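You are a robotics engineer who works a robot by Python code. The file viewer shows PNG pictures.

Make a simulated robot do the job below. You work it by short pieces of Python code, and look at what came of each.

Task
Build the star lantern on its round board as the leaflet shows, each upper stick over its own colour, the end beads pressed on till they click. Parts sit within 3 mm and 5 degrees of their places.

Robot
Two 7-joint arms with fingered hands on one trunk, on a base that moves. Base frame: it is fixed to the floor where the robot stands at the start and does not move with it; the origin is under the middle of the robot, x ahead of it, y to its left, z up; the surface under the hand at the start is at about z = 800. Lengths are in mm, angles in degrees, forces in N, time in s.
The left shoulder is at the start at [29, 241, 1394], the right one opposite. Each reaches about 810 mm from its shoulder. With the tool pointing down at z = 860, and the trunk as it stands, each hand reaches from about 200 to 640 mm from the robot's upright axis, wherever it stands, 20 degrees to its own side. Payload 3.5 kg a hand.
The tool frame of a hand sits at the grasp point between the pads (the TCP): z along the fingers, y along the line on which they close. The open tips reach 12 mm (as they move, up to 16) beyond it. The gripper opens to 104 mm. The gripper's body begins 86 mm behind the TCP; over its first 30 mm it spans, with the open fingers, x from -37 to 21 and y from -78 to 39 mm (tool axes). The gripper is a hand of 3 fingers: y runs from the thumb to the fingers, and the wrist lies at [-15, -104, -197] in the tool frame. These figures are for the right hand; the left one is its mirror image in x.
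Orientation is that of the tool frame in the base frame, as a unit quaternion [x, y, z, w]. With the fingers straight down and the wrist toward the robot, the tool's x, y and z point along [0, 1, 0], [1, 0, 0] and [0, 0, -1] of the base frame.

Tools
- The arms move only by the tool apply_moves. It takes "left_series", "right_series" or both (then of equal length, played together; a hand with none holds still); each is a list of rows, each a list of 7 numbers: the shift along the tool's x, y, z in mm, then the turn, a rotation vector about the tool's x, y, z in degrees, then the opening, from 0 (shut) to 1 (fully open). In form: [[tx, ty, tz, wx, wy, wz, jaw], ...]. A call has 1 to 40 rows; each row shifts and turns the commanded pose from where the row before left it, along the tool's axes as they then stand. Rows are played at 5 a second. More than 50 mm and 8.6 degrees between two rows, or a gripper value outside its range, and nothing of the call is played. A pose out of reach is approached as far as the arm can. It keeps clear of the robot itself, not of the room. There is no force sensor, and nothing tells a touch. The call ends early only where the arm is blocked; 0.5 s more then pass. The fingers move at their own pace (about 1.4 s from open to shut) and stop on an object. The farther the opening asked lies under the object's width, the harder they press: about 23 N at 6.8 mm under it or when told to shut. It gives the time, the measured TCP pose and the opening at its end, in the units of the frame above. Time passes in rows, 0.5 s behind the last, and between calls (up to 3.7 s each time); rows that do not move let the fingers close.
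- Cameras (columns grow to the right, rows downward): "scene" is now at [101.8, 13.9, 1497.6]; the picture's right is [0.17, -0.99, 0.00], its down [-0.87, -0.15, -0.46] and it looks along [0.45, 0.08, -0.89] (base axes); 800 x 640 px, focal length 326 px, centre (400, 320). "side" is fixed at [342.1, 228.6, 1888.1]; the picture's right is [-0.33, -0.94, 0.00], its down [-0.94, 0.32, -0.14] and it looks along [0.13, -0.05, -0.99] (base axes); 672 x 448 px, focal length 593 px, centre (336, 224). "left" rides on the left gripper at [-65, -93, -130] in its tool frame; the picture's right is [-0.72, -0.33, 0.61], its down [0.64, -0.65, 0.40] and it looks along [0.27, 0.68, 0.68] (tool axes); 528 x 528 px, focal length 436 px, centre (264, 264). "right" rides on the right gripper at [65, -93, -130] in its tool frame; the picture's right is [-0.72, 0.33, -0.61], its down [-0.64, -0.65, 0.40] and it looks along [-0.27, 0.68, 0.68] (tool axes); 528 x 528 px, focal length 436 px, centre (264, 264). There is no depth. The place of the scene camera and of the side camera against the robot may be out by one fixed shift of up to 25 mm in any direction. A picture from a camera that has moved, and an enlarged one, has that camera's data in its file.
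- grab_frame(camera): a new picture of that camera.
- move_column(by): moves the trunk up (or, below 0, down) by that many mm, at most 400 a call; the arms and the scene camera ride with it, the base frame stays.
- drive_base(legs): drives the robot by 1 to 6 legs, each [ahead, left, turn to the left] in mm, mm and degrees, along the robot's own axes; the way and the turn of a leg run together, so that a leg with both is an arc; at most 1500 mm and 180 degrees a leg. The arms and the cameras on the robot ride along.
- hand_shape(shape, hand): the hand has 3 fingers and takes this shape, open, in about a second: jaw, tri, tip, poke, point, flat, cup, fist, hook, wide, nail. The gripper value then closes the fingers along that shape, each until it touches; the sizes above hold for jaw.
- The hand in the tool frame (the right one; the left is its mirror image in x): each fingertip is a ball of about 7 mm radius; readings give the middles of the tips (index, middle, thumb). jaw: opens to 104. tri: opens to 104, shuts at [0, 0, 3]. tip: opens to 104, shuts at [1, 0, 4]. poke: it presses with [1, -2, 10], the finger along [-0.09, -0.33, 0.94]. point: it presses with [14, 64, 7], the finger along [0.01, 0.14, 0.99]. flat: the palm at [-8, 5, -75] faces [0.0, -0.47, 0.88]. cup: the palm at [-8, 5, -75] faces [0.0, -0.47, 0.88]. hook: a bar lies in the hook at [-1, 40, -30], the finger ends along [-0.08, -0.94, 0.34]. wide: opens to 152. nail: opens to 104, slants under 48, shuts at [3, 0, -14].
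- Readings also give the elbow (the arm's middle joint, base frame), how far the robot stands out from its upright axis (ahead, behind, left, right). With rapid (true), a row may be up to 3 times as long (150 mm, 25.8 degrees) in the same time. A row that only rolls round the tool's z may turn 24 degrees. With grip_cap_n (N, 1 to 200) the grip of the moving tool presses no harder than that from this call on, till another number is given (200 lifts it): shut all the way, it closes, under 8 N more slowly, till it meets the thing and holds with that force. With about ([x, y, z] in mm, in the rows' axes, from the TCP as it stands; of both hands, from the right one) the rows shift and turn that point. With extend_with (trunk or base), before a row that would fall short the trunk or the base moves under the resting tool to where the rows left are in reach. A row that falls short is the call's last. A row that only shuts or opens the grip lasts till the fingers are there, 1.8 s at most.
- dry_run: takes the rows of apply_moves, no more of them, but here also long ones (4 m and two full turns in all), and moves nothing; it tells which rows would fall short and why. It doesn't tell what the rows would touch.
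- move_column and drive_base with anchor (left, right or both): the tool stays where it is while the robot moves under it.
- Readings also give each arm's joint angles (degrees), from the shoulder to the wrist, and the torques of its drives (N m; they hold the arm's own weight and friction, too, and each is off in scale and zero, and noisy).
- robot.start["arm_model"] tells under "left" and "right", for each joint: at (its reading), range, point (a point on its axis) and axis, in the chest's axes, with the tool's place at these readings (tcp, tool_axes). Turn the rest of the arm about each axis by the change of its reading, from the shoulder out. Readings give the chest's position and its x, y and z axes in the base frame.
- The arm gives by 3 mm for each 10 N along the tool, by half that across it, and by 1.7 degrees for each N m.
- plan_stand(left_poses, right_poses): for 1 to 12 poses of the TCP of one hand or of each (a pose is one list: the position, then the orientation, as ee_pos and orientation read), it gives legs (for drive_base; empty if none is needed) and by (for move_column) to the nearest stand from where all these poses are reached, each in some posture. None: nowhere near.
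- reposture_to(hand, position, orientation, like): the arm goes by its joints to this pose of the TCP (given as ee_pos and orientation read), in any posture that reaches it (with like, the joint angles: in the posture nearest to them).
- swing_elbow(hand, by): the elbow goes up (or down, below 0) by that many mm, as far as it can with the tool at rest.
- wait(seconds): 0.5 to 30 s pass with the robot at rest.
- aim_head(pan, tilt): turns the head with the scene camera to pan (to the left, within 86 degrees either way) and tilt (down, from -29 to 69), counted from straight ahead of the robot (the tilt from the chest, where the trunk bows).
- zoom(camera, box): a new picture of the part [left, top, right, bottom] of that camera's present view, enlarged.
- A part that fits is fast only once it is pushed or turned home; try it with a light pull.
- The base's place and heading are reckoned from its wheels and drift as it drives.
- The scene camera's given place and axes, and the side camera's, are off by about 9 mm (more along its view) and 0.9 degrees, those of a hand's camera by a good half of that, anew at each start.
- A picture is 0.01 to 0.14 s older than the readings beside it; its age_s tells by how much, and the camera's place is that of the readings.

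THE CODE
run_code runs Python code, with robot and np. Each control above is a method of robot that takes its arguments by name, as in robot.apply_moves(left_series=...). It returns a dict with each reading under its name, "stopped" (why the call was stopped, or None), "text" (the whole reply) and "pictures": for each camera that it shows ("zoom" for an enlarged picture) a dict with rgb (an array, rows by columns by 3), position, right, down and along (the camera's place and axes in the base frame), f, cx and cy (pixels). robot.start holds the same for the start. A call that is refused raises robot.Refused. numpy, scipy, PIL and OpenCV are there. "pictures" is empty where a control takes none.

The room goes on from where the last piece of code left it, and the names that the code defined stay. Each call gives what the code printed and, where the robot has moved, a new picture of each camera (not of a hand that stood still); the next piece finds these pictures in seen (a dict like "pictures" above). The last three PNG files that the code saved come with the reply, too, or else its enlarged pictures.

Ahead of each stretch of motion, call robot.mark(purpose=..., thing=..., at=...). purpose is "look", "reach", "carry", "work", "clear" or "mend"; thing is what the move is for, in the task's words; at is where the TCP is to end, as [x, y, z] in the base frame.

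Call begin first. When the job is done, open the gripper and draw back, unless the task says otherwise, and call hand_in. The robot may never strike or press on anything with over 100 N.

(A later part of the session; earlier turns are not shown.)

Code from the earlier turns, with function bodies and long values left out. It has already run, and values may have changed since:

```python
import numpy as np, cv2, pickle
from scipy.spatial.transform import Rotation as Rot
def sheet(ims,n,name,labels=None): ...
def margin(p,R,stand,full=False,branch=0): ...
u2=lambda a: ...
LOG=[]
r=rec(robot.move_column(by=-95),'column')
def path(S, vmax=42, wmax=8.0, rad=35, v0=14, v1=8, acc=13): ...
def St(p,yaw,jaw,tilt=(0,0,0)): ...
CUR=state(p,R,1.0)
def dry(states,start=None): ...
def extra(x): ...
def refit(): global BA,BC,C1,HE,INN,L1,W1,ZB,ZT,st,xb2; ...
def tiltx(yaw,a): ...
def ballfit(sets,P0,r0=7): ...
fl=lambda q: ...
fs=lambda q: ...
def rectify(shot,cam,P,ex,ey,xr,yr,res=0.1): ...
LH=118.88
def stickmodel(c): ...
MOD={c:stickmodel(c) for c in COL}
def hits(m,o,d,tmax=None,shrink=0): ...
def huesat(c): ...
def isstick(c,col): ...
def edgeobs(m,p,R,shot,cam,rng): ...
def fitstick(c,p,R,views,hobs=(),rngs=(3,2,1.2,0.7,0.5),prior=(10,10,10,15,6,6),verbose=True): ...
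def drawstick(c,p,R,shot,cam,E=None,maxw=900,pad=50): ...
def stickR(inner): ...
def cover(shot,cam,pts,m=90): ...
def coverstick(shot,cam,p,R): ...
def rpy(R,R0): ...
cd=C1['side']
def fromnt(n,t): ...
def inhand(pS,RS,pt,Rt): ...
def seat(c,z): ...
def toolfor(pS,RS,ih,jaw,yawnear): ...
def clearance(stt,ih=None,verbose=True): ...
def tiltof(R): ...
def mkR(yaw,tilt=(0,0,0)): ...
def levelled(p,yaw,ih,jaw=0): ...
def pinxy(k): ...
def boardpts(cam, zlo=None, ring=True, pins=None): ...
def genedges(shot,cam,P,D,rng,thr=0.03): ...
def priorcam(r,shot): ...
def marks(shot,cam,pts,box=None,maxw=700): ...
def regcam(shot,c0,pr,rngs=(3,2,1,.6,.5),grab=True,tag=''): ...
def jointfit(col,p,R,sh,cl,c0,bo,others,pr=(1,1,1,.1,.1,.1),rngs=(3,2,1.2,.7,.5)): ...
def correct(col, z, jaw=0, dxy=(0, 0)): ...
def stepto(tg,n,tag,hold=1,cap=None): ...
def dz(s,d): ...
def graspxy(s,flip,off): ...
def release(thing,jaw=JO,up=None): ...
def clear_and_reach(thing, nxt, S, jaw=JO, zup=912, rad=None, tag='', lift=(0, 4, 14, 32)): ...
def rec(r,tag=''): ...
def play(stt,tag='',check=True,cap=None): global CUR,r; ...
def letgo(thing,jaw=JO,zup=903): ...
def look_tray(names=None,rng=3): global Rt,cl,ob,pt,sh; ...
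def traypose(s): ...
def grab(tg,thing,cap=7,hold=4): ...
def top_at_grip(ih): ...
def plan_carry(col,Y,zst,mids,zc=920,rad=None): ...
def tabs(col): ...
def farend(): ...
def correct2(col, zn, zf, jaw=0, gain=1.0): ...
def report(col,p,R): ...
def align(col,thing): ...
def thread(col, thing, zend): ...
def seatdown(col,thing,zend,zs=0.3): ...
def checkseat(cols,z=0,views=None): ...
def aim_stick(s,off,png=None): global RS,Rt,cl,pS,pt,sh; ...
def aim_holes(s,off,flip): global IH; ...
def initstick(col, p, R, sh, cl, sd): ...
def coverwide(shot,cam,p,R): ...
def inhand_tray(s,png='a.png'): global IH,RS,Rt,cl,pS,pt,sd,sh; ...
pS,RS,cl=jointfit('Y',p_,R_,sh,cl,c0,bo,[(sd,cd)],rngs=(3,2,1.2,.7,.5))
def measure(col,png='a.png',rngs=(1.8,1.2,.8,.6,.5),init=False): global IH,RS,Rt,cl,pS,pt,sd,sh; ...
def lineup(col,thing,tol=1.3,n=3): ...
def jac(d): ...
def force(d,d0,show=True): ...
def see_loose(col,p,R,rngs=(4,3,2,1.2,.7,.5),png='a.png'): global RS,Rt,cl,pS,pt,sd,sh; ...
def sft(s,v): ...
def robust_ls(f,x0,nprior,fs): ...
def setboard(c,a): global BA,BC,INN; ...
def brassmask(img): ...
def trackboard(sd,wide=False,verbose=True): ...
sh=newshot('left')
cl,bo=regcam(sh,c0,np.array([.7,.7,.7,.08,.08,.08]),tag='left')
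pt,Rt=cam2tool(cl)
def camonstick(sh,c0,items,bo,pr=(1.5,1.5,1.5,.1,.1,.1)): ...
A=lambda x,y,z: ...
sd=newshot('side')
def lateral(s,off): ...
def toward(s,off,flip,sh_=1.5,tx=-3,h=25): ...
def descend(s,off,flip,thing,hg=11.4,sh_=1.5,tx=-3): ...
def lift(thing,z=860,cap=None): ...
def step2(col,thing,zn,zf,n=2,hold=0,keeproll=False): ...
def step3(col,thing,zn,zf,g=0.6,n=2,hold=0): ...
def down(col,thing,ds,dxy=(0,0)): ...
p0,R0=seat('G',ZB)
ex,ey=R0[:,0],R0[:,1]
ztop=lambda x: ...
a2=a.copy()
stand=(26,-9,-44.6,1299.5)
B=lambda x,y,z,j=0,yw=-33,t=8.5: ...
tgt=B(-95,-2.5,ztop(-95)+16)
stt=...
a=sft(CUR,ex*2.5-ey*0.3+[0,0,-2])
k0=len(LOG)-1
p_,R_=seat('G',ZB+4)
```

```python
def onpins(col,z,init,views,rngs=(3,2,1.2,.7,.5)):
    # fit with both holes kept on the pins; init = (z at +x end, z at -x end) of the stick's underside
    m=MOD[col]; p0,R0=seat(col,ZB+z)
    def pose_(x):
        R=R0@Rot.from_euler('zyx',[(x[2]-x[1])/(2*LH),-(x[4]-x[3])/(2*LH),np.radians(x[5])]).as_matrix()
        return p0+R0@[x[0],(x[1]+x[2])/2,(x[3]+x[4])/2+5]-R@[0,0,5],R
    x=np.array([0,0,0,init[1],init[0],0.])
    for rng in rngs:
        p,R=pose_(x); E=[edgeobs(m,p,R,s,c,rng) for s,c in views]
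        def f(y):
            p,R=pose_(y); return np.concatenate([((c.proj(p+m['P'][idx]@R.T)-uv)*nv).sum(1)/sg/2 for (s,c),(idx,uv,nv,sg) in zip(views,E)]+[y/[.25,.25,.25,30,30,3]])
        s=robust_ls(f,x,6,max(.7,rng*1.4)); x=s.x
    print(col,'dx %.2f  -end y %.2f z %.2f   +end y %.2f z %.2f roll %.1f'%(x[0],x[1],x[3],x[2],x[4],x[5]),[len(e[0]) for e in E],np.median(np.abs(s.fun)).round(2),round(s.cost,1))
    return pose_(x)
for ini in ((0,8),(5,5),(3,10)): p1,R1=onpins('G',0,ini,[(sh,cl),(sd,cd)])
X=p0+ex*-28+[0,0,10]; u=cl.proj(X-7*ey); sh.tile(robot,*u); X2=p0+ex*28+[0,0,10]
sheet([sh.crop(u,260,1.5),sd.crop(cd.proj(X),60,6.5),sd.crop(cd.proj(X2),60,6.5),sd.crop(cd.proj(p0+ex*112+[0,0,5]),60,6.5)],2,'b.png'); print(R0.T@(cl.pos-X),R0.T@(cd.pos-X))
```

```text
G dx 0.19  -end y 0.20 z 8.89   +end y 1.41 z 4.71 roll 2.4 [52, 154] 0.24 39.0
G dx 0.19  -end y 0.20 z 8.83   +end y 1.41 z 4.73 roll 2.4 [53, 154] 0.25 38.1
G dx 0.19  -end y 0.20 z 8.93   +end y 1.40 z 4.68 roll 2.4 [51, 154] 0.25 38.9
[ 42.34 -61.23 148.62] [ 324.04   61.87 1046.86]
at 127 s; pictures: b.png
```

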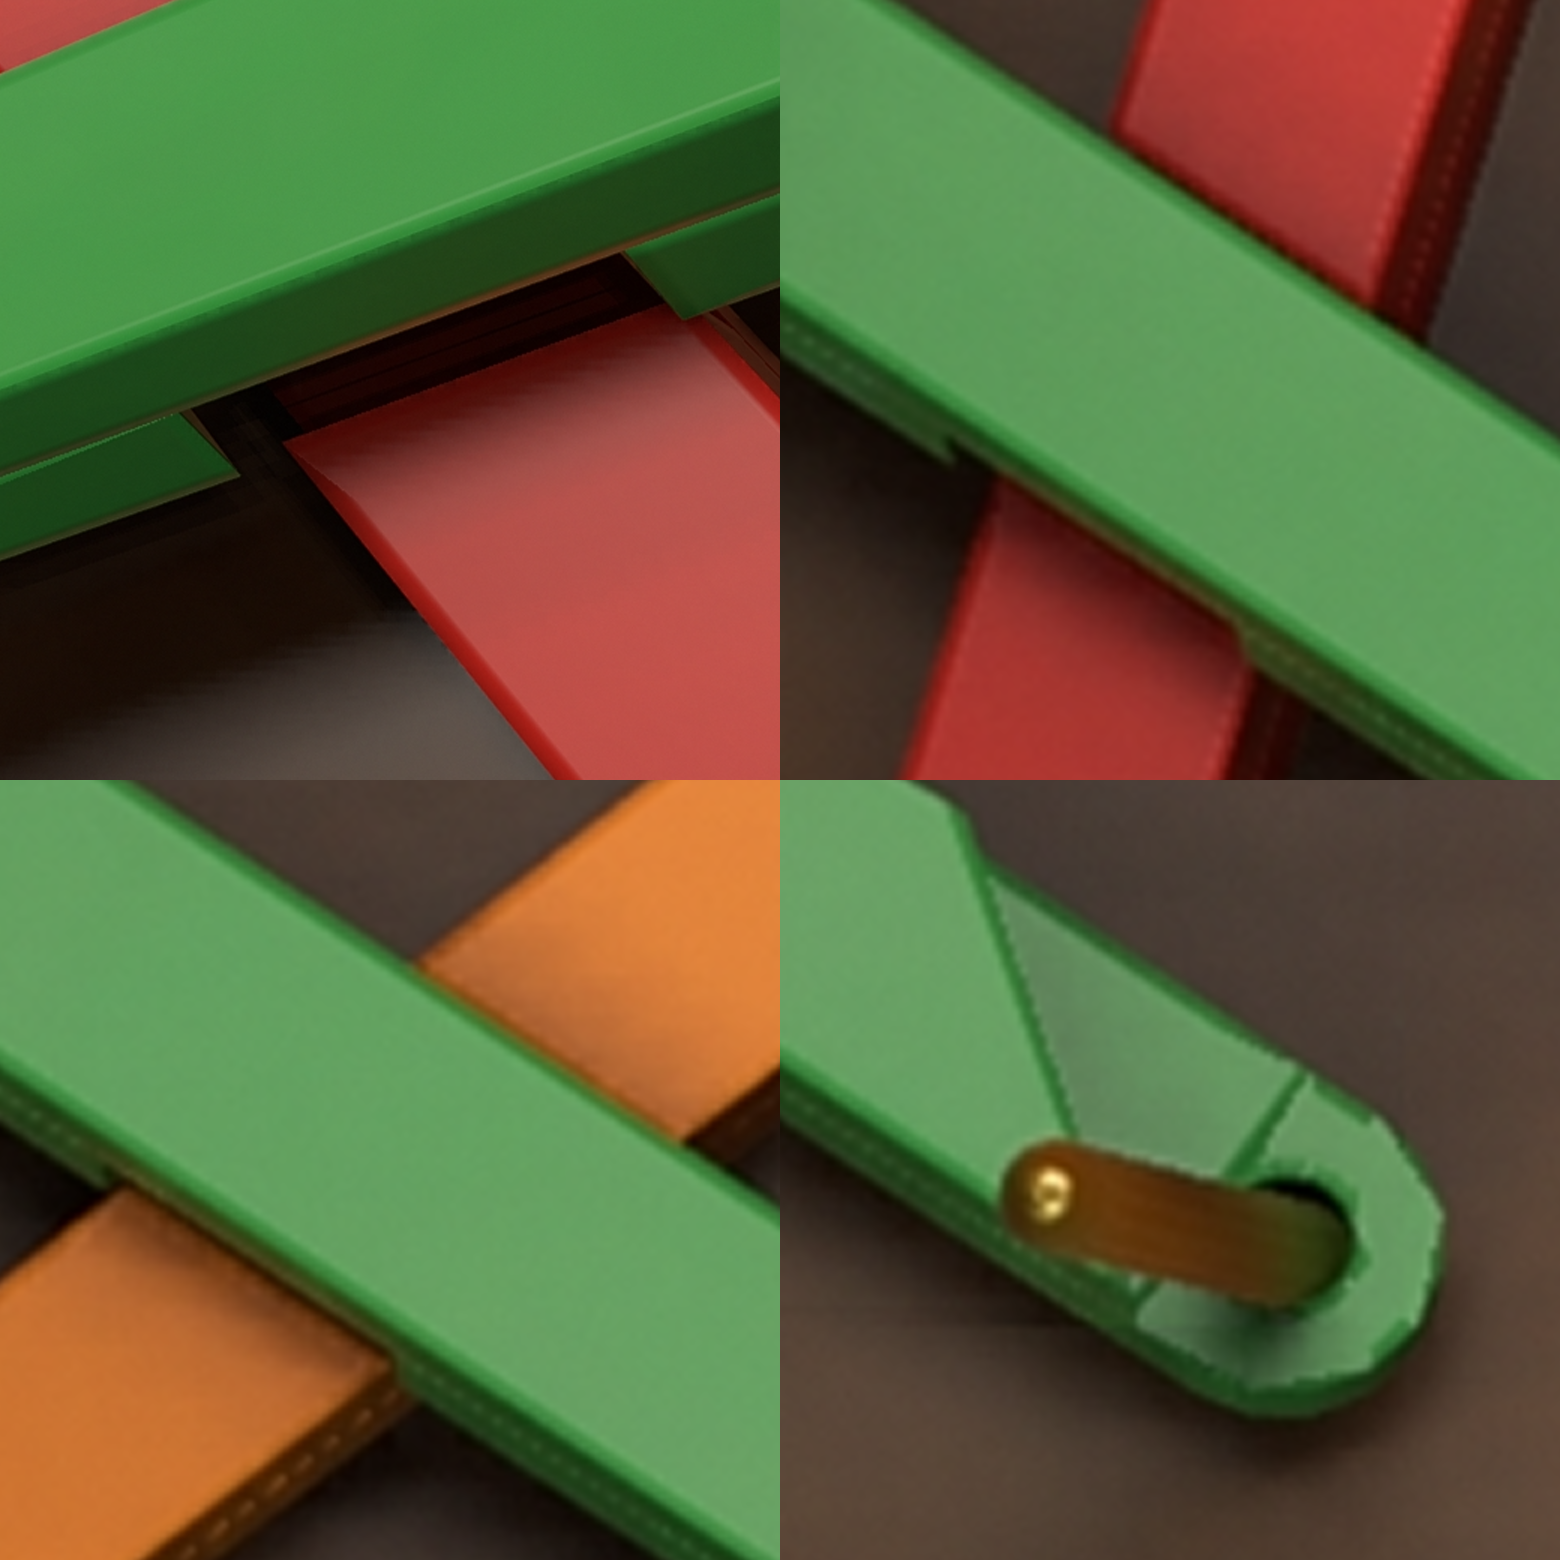

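```python
print([(yw,t,round(float(margin(B(-8,0,ZB+20)[:3],mkR(yw,(0,t,0)),stand)),1)) for yw in (-53,-48,-43) for t in (0,3)])
A=lambda x,y,z:St(p0+ex*(x-6)+ey*(y-2.5)+[0,0,z],-49,0,(0,1.5,0)); k0=len(LOG)-1
stt=list(path([CUR,A(-3,-2,43),A(-3,-2,30)],rad=14,v0=12,v1=5))+[A(-2.5,-2,27.5),A(-0.5,-0.5,26),A(2,1.5,25.3),A(4,2.5,24.5),A(4.5,0.5,23),A(2.5,-1,21.5),A(1,0,20),A(1,0,19.5)]
robot.mark(purpose="mend",thing="lower green stick",at=list(stt[-1][:3]))
play(stt,'ease in'); force(LOG[-1],LOG[k0])
p_,R_=seat('G',ZB+2); o=see_loose('G',p_,R_,rngs=(4,3,2,1.2,.7,.5)); print((pt+np.array(r['left_fingertips'])@Rt.T-pS)@RS)
```

```text
[(-53, 0, 24.0), (-53, 3, 30.5), (-48, 0, 29.5), (-48, 3, 35.2), (-43, 0, 34.3), (-43, 3, 37.6)]
ease in (14) t 130.3 stop None w 0.0 J [-35, 38, 70, 49, 89, -76, -95] elb [274, 373, 1120] chz 1299.2 
   tips [[-8.4, 3.0, 4.5], [11.6, -2.3, 1.7], [0.7, -1.3, 0.9]] tq [-2.33, 4.46, -0.2, 0.35, -1.13, 1.83]
   cmd [536.75 462.85 834.36 -49.     0.     1.5    0.     0.  ] err [ 0.05 -0.95  9.44] [-0.3  -0.02 -0.22]
force on hand [-6.36 -2.4  21.42] sd [0.64 0.61 1.15] res [-0.18  0.15 -0.15 -0.21  0.03  0.04  0.03]
board [557.38 426.9 ] -17.26 moved [ 0.01 -0.02 -0.  ] inl 193 of 226 med 0.122
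left reg [ 0.41  0.11 -0.28 -0.08  0.01  0.09] {'rin': 28, 'tip': 9, 'side': 41, 'rout': 27} of 106 med 0.041
joint [(128, 0.24), (85, 0.39), (106, 0.21)] [] cam [ 0.44  0.21 -0.21 -0.06  0.    0.07] sd [0.32 0.07 0.11 0.44 0.09 0.03]
tool-cmd [-0.13 -0.3   8.95] top [ 0.01  1.44 11.19]
STICK rpy [7.8  2.17 0.01]  near [ 2.74 -0.54 16.52]  far [2.38 0.79 2.58]
[[  0.24   3.07  16.42]
 [-19.34  -3.28  19.9 ]
 [ -8.56  -1.37  20.56]]
at 130 s; pictures: scene, left, side, a.png
```

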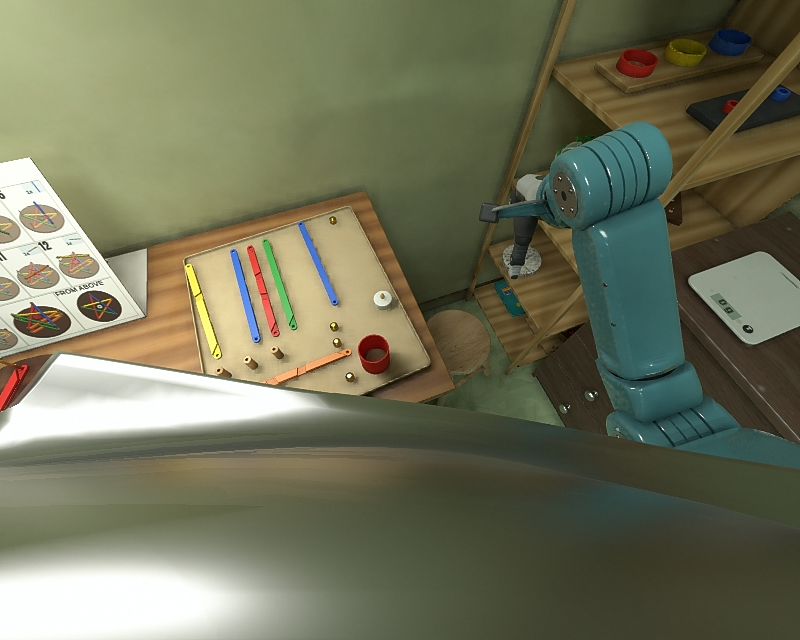

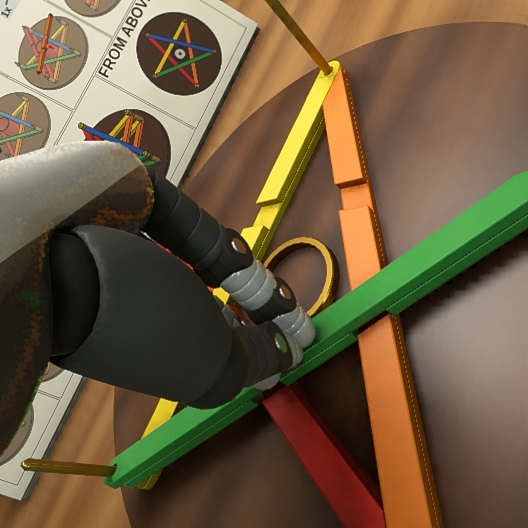

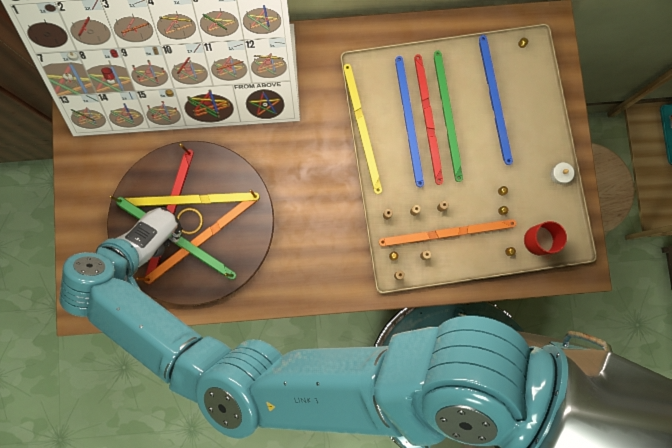

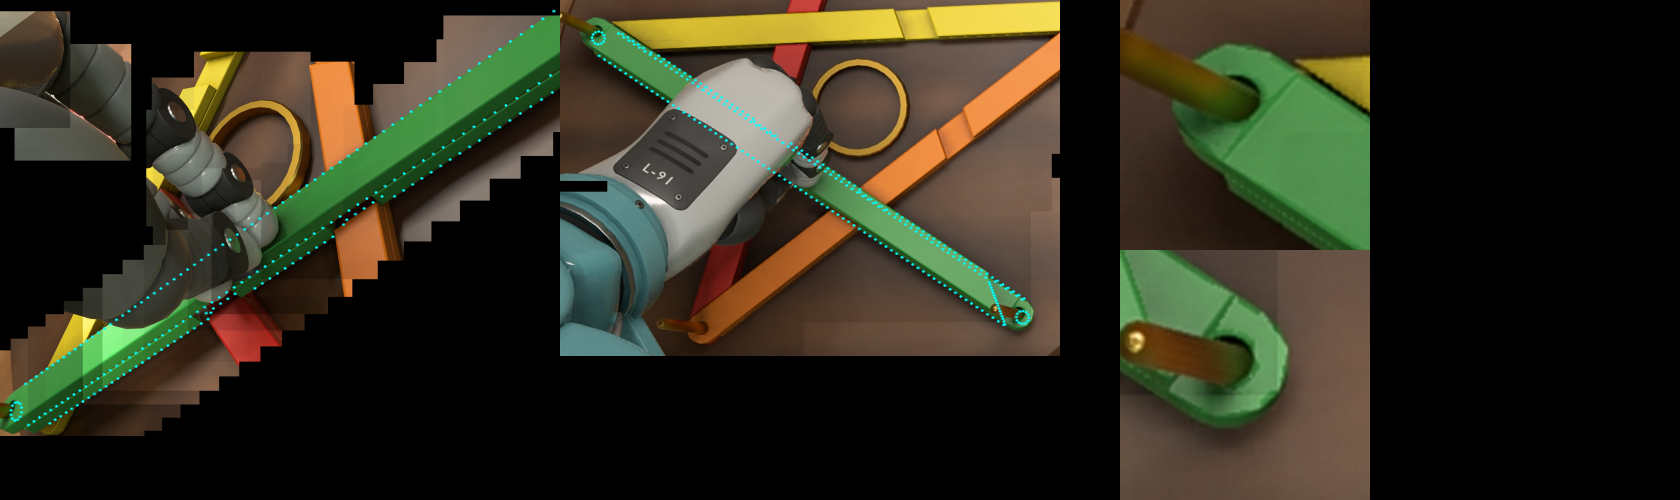

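```python
ims=[]
for x,y,z,h in ((-28,-7,10,200),(28,-7,10,200),(-110,-3,12,200)):
    u=cl.proj(p0+ex*x+ey*y+[0,0,z]); sh.tile(robot,*u); ims.append(sh.crop(u,h,780/2/h))
ims.append(sd.crop(cd.proj(p0+ex*-110+[0,0,12]),60,6.5))
sheet(ims,2,'b.png'); print(R0.T@(cl.pos-p0))
```

```text
[ 66.85 -89.71 153.55]
at 130 s; pictures: b.png
```

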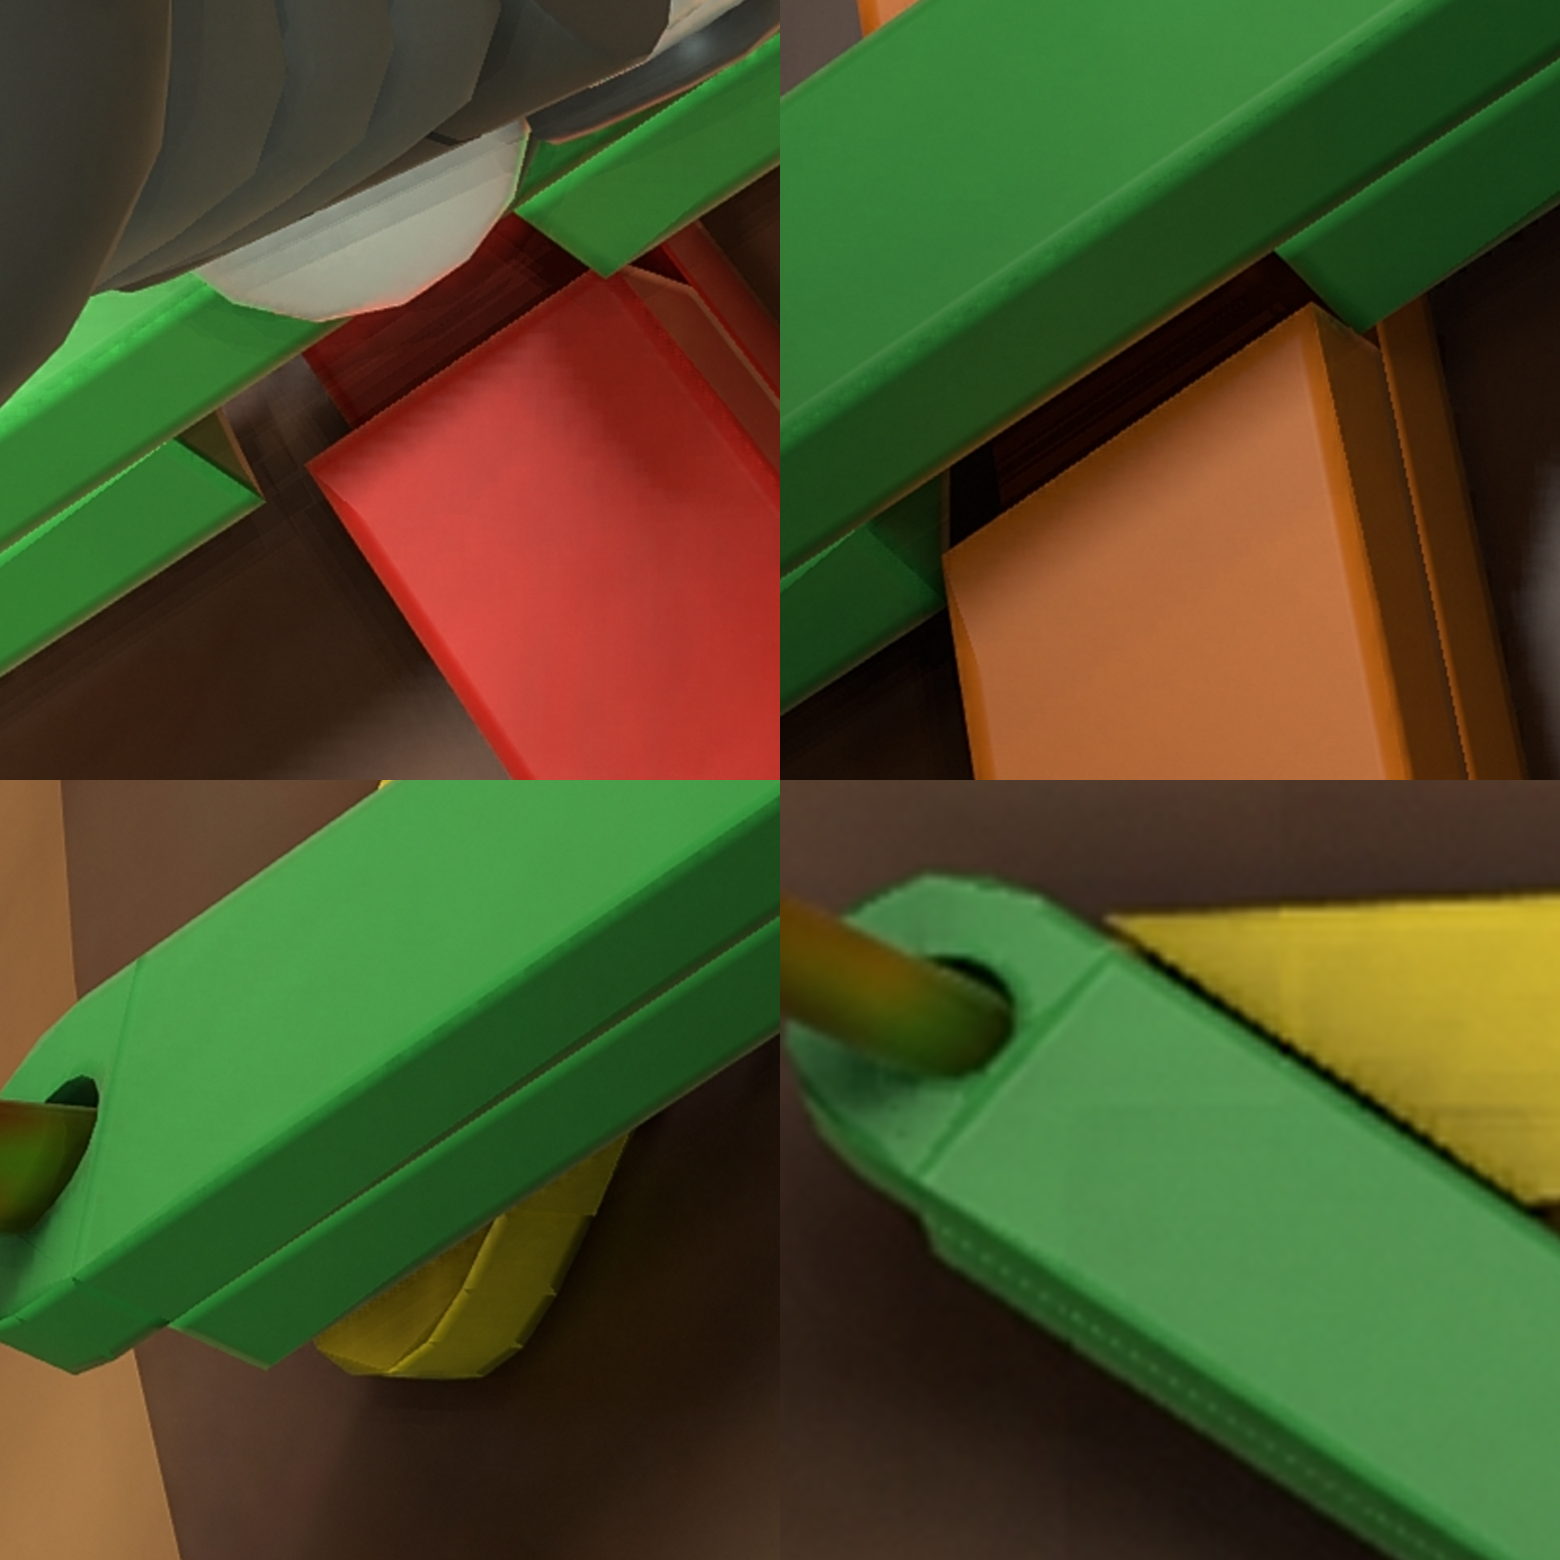

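```python
C=lambda x,y,z,j,tx,ty=2.2:St(p0+ex*x+ey*y+[0,0,z],-53.3,j,(tx,ty,0))
u1=dz(CUR,6); u2_=dz(CUR,13)
stt=[u1,u2_,C(-2,0,34,0.12,2),C(1,1.2,32,0.22,4),C(1,1.5,26,0.22,5),C(1,1.5,22,0.22,5),C(1,1.5,20.8,0.22,5)]
print(dry(stt+[C(1,1.5,23,0,-1),C(1,1.5,23,0,-7),C(1,1.5,16,0,-7)]))
robot.mark(purpose="mend",thing="lower green stick",at=list(stt[-1][:3]))
play(stt,'to pinch',cap=5)
R_=R0@Rot.from_euler('yx',[2.2,-12],degrees=True).as_matrix(); ROLLP=8
o=see_loose('G',p0+[0,0,7]-ey*0.9,R_,rngs=(2,1.2,.7,.5)); print((pt+np.array(r['left_fingertips'])@Rt.T-pS)@RS, R0.T@(pt-p0))
```

```text
every row is in reach

to pinch (7) t 131.8 stop None w 21.4 J [-36, 37, 67, 54, 85, -75, -93] elb [268, 370, 1118] chz 1300.0 
   tips [[-5.5, 18.5, 4.6], [12.1, 17.7, 3.5], [0.4, -19.1, 2.6]] tq [-3.57, 6.94, 3.43, 1.93, 0.31, 0.09]
   cmd [534.34 456.06 835.66 -53.3    5.     2.2    0.     0.22] err [-0.34  0.04  0.24] [-0.36 -0.17  0.05]
board [557.37 426.9 ] -17.26 moved [-0.    0.01 -0.  ] inl 138 of 163 med 0.13
left reg [-0.35  0.21  0.29 -0.04 -0.02 -0.05] {'rin': 20, 'rout': 23, 'side': 40} of 87 med 0.038
joint [(138, 0.28), (164, 0.79), (87, 0.2)] [] cam [-0.38  0.22  0.32 -0.04 -0.01 -0.05] sd [0.18 0.07 0.11 0.34 0.08 0.04]
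tool-cmd [-0.37 -0.47 -0.87] top [ 0.02 -0.05  2.9 ]
STICK rpy [-13.98   2.35   0.57]  near [-0.58 -0.51  2.45]  far [-0.17 -0.45 17.25]
[[  7.22  18.54  11.33]
 [-10.39  17.71  12.18]
 [  1.06 -18.85   7.24]] [ 1.58  1.65 19.93]
at 132 s; pictures: scene, left, side, a.png
```

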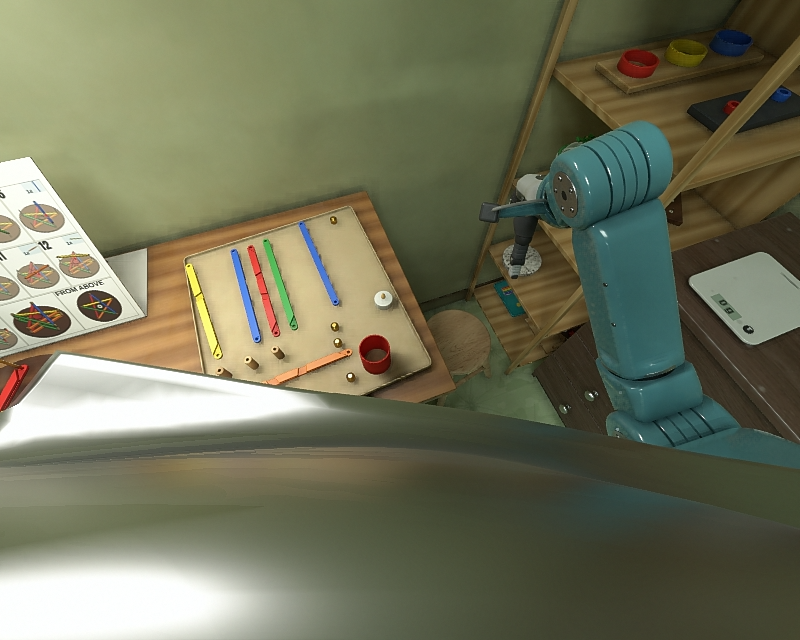

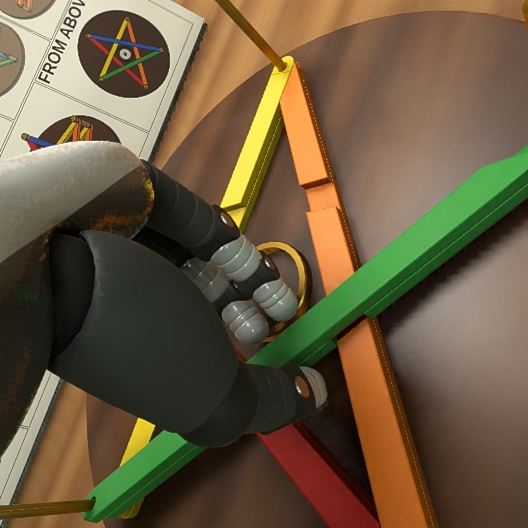

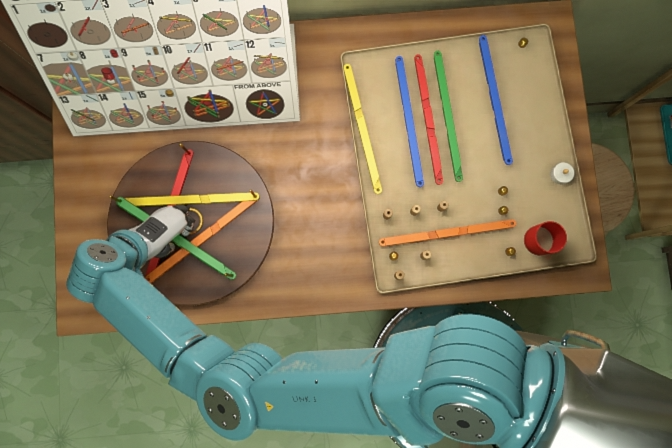

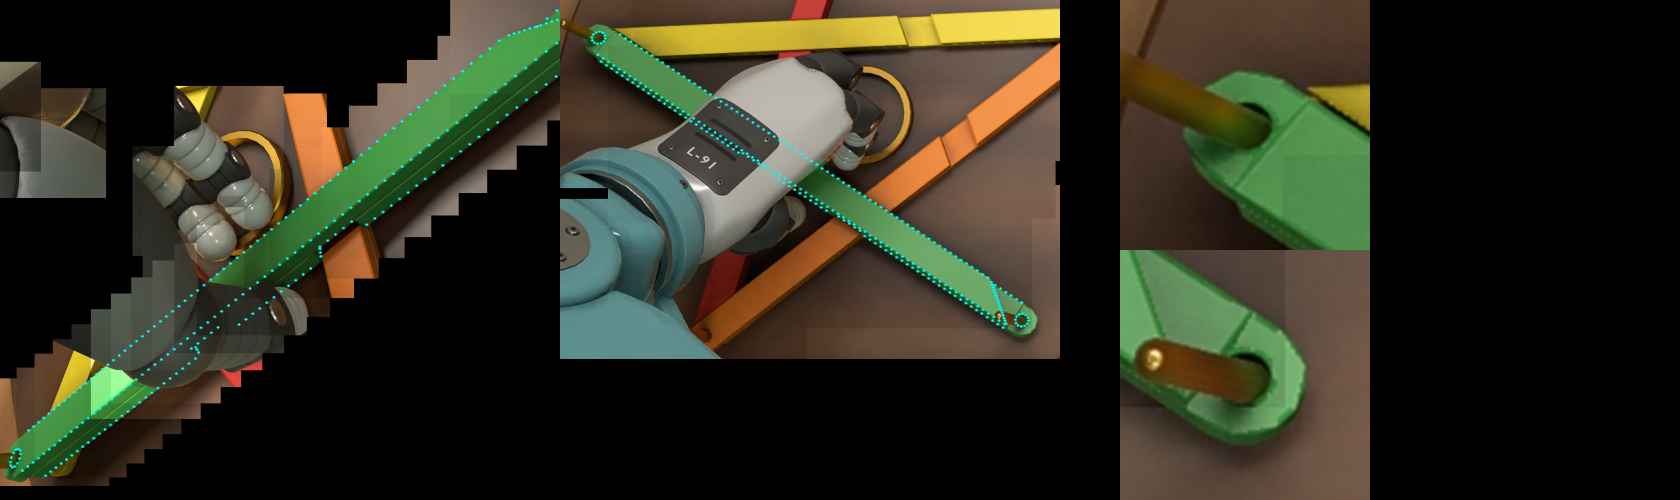

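```python
c=C(1,1.8,19,0,6); c2=C(1,1.8,18.5,0,6)
robot.mark(purpose="mend",thing="lower green stick",at=list(C(1.3,1.5,21,0,-7)[:3]))
play([c,c2,c2,c2,C(1,1.8,20,0,2),C(1.3,1.7,21,0,-3),C(1.3,1.5,21.5,0,-7,1),C(1.3,1.5,21.5,0,-8,0.5)],'pinch+roll',check=False,cap=6)
R_=R0@Rot.from_euler('yx',[1,-3],degrees=True).as_matrix()
o=see_loose('G',p0+[0,0,9.5],R_,rngs=(3,2,1.2,.7,.5)); print((pt+np.array(r['left_fingertips'])@Rt.T-pS)@RS, R0.T@(pt-p0))
```

```text
pinch+roll (8) t 133.8 stop None w 10.6 J [-31, 42, 72, 33, 94, -83, -110] elb [304, 367, 1123] chz 1300.0 
   tips [[-5.0, 12.3, 3.8], [10.7, 11.6, 4.3], [0.0, -14.3, 2.8]] tq [-3.49, 7.99, 2.65, 3.27, 1.01, -0.62]
   cmd [534.09 455.88 836.36 -53.3   -8.     0.5    0.     0.  ] err [-0.59  0.42 -0.46] [-0.16  0.05  0.12]
board [557.37 426.91] -17.26 moved [0. 0. 0.] inl 175 of 206 med 0.126
left reg [ 0.92  0.11 -0.22 -0.01 -0.   -0.09] {'rin': 18, 'rout': 18, 'tip': 8, 'side': 45} of 92 med 0.035
joint [(147, 0.24), (162, 0.4), (92, 0.17)] [] cam [ 0.94  0.14 -0.23  0.   -0.01 -0.09] sd [0.19 0.05 0.1  0.32 0.07 0.02]
tool-cmd [-0.8   0.08 -1.58] top [ 0.02 -0.86  0.41]
STICK rpy [ 2.59  2.96 -0.1 ]  near [-0.62  0.54  3.38]  far [-0.05  0.45 20.64]
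[[  6.93  13.43   8.11]
 [ -8.73  12.76   6.87]
 [  2.04 -13.15   6.32]] [ 1.89  0.96 19.92]
at 134 s; pictures: scene, left, side, a.png
```

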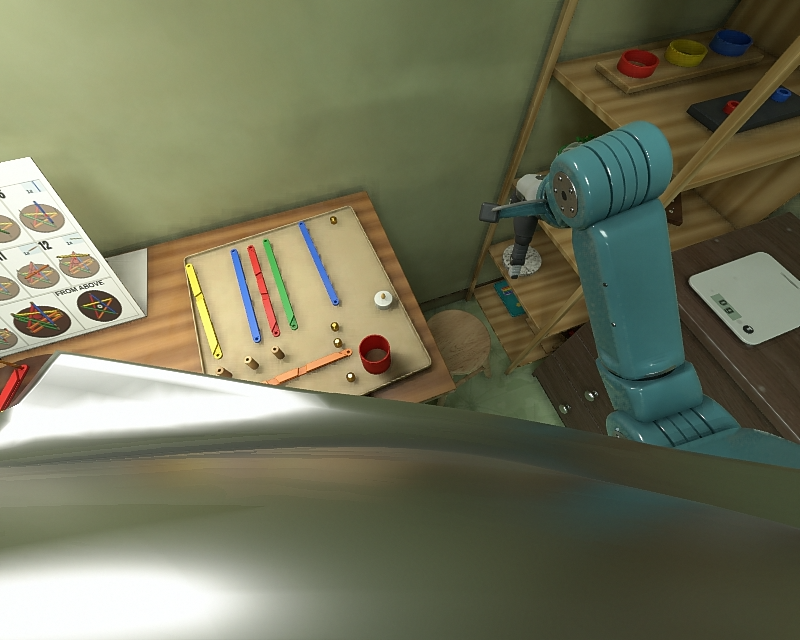

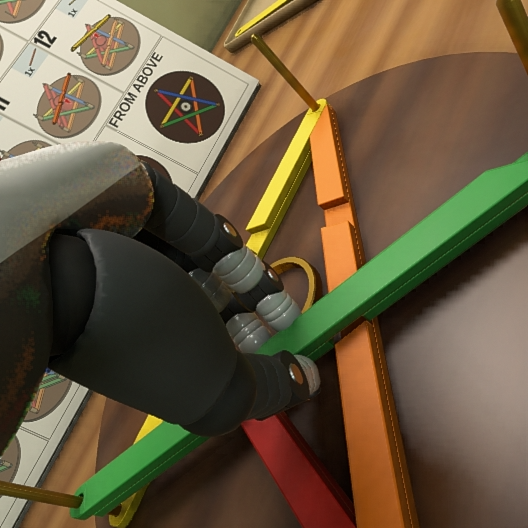

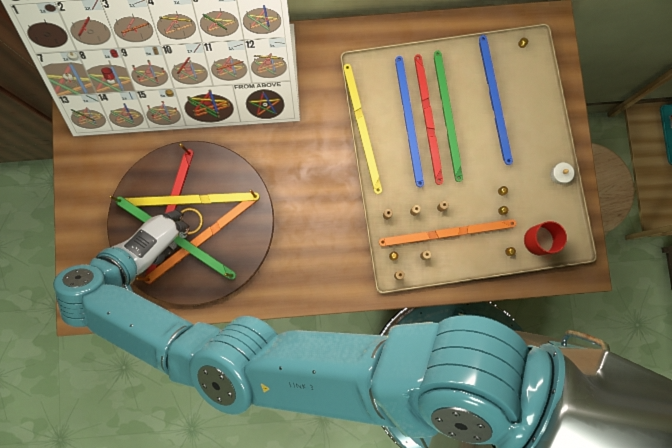

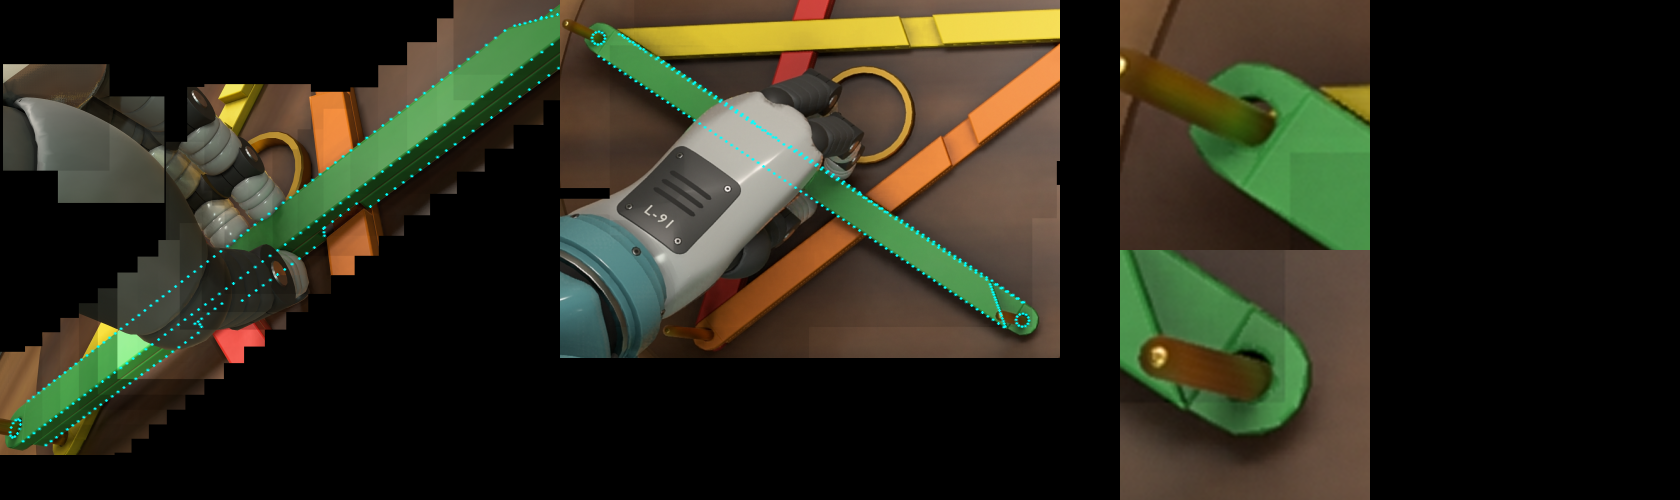

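```python
t=C(2.2,0.9,15.8,0,-6.5,-1.0); robot.mark(purpose="mend",thing="lower green stick",at=list(t[:3]))
play([CUR+(t-CUR)*w for w in (.35,.65,.9,1)],'lower',check=False); force(LOG[-1],LOG[-2])
o=see_loose('G',p0+[0,0,4.5],R0@Rot.from_euler('yx',[2,0],degrees=True).as_matrix(),rngs=(3,2,1.2,.7,.5)); print((pt+np.array(r['left_fingertips'])@Rt.T-pS)@RS, R0.T@(pt-p0))
ims=[]
for x,y,z,h in ((-28,-7,10,200),(28,-7,10,200)):
    u=cl.proj(p0+ex*x+ey*y+[0,0,z]); sh.tile(robot,*u); ims.append(sh.crop(u,h,600/2/h))
sheet(ims,2,'b.png')
```

```text
lower (4) t 135.2 stop None w 10.9 J [-30, 44, 70, 31, 92, -83, -110] elb [310, 367, 1125] chz 1300.0 
   tips [[-4.7, 12.1, 2.9], [10.7, 11.6, 4.3], [0.9, -13.7, 2.6]] tq [-2.93, 8.32, 2.54, 2.48, 0.78, -0.7]
   cmd [533.01 455.82 830.66 -53.3   -6.5   -1.     0.     0.  ] err [-1.41 -0.52  0.24] [-0.02  0.28  0.06]
force on hand [ 0.28 -0.04  0.91] sd [0.62 0.73 1.11] res [ 0.66  0.79  0.09 -0.57 -0.08 -0.1  -0.06]
board [557.38 426.9 ] -17.27 moved [ 0. -0. -0.] inl 177 of 206 med 0.131
left reg [ 0.01  0.38  0.76  0.04  0.01 -0.06] {'rin': 18, 'tip': 6, 'side': 47, 'rout': 19} of 92 med 0.039
joint [(137, 0.3), (157, 0.46), (92, 0.19)] [] cam [ 0.02  0.38  0.74  0.04  0.01 -0.05] sd [0.21 0.05 0.1  0.34 0.07 0.03]
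tool-cmd [-0.08 -0.35 -0.3 ] top [ 0.01 -0.85  0.41]
STICK rpy [2.47 0.57 0.02]  near [0.35 0.82 3.84]  far [ 0.41  0.46 11.21]
[[  6.81  13.09   8.54]
 [ -8.56  12.71   6.74]
 [  1.21 -12.66   6.89]] [ 2.47  1.14 15.5 ]
at 135 s; pictures: scene, left, side, a.png, b.png
```

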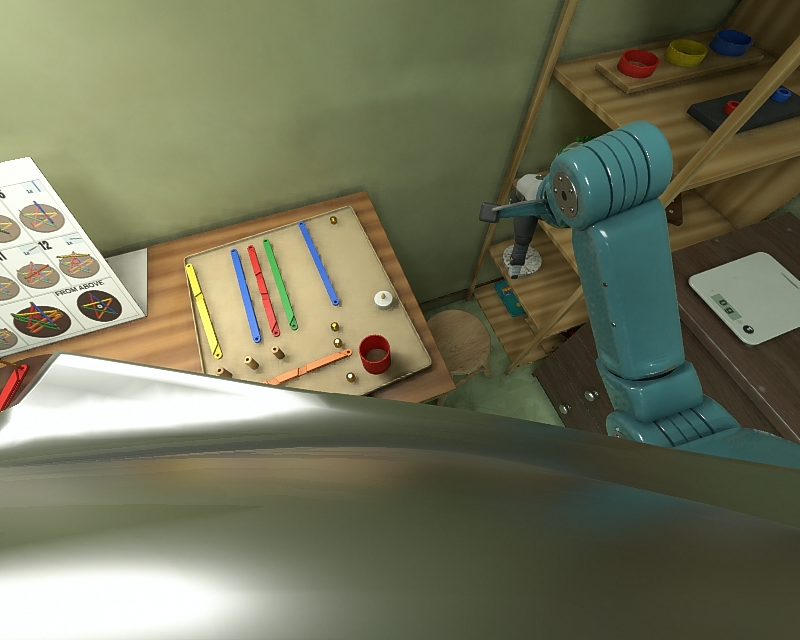

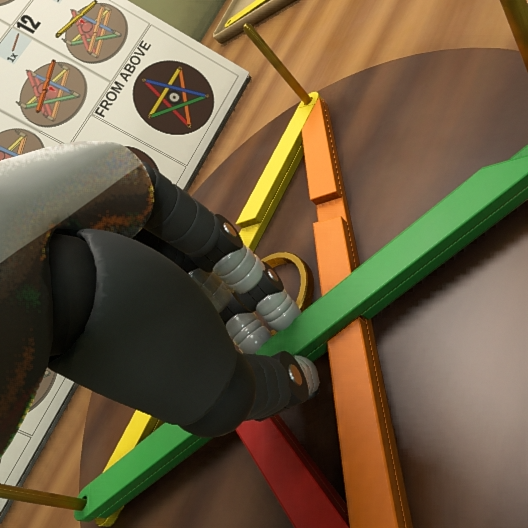

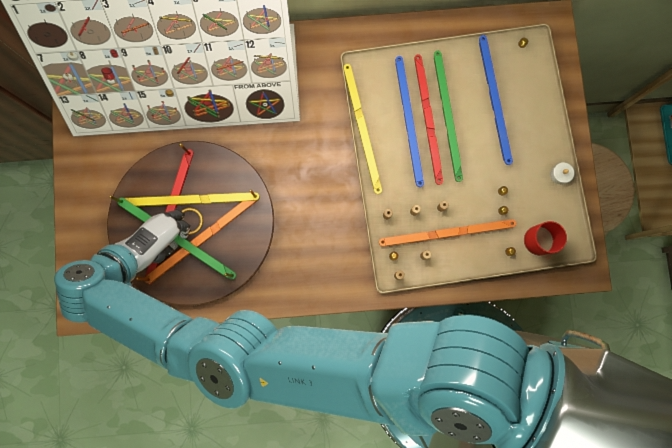

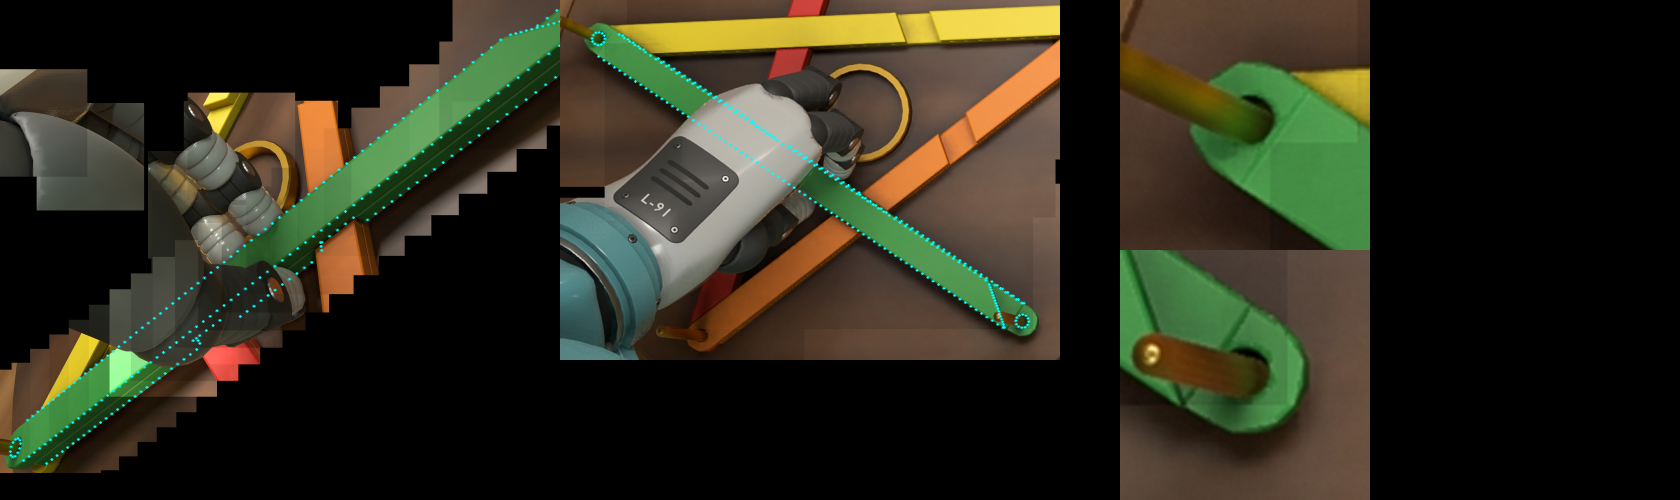

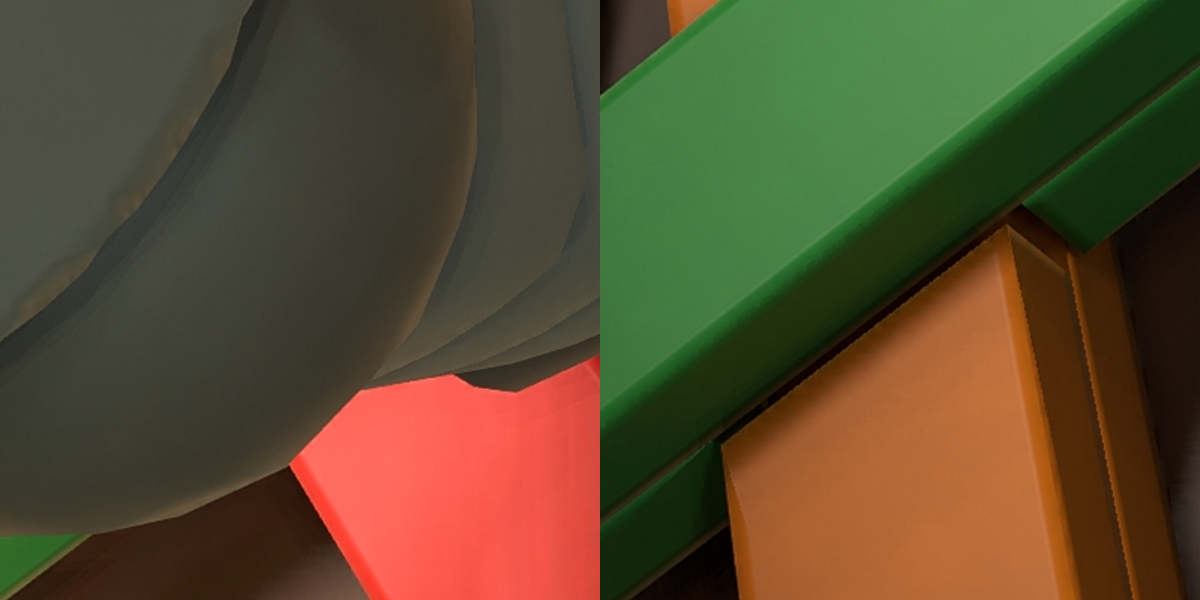

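```python
t=C(2.2,-0.1,12.8,0,-5.5,-1.3); robot.mark(purpose="mend",thing="lower green stick",at=list(t[:3]))
play([C(2.2,0,15.2,0,-6,-1.2),C(2.2,-0.3,14,0,-5.5,-1.3),t],'lower',check=False); force(LOG[-1],LOG[-3])
o=see_loose('G',pS-[0,0,1.5],RS,rngs=(3,2,1.2,.7,.5)); print((pt+np.array(r['left_fingertips'])@Rt.T-pS)@RS, R0.T@(pt-p0))
```

```text
lower (3) t 136.0 stop None w 11.1 J [-29, 44, 70, 30, 92, -82, -110] elb [314, 370, 1129] chz 1298.7 
   tips [[-4.7, 12.1, 2.9], [10.9, 11.2, 3.6], [0.9, -13.7, 2.6]] tq [-3.08, 7.08, 1.22, 1.59, -0.04, 0.09]
   cmd [532.42 456.62 827.66 -53.3   -5.5   -1.3    0.     0.  ] err [-0.02 -1.02  1.44] [-0.23  0.36  0.07]
force on hand [-0.39 -1.76  7.08] sd [0.61 0.72 1.12] res [ 0.82  1.38 -0.44 -0.48 -0.15 -0.03  0.02]
board [557.37 426.91] -17.26 moved [-0.    0.01  0.  ] inl 173 of 208 med 0.129
left reg [-0.35  0.33 -0.44  0.05 -0.01 -0.04] {'rin': 18, 'rout': 19, 'tip': 6, 'side': 46} of 90 med 0.045
joint [(138, 0.19), (158, 0.39), (90, 0.21)] [] cam [-0.36  0.31 -0.46  0.04 -0.01 -0.04] sd [0.19 0.05 0.1  0.33 0.07 0.03]
tool-cmd [ 0.11 -0.42  1.47] top [ 0.   -0.95  0.21]
STICK rpy [2.36 0.66 0.18]  near [0.33 0.18 2.63]  far [ 0.4  -0.84 10.36]
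[[  6.76  13.16   8.23]
 [ -8.82  12.38   7.02]
 [  1.07 -12.58   6.83]] [ 2.36  0.3  14.27]
at 136 s; pictures: scene, side, a.png
```

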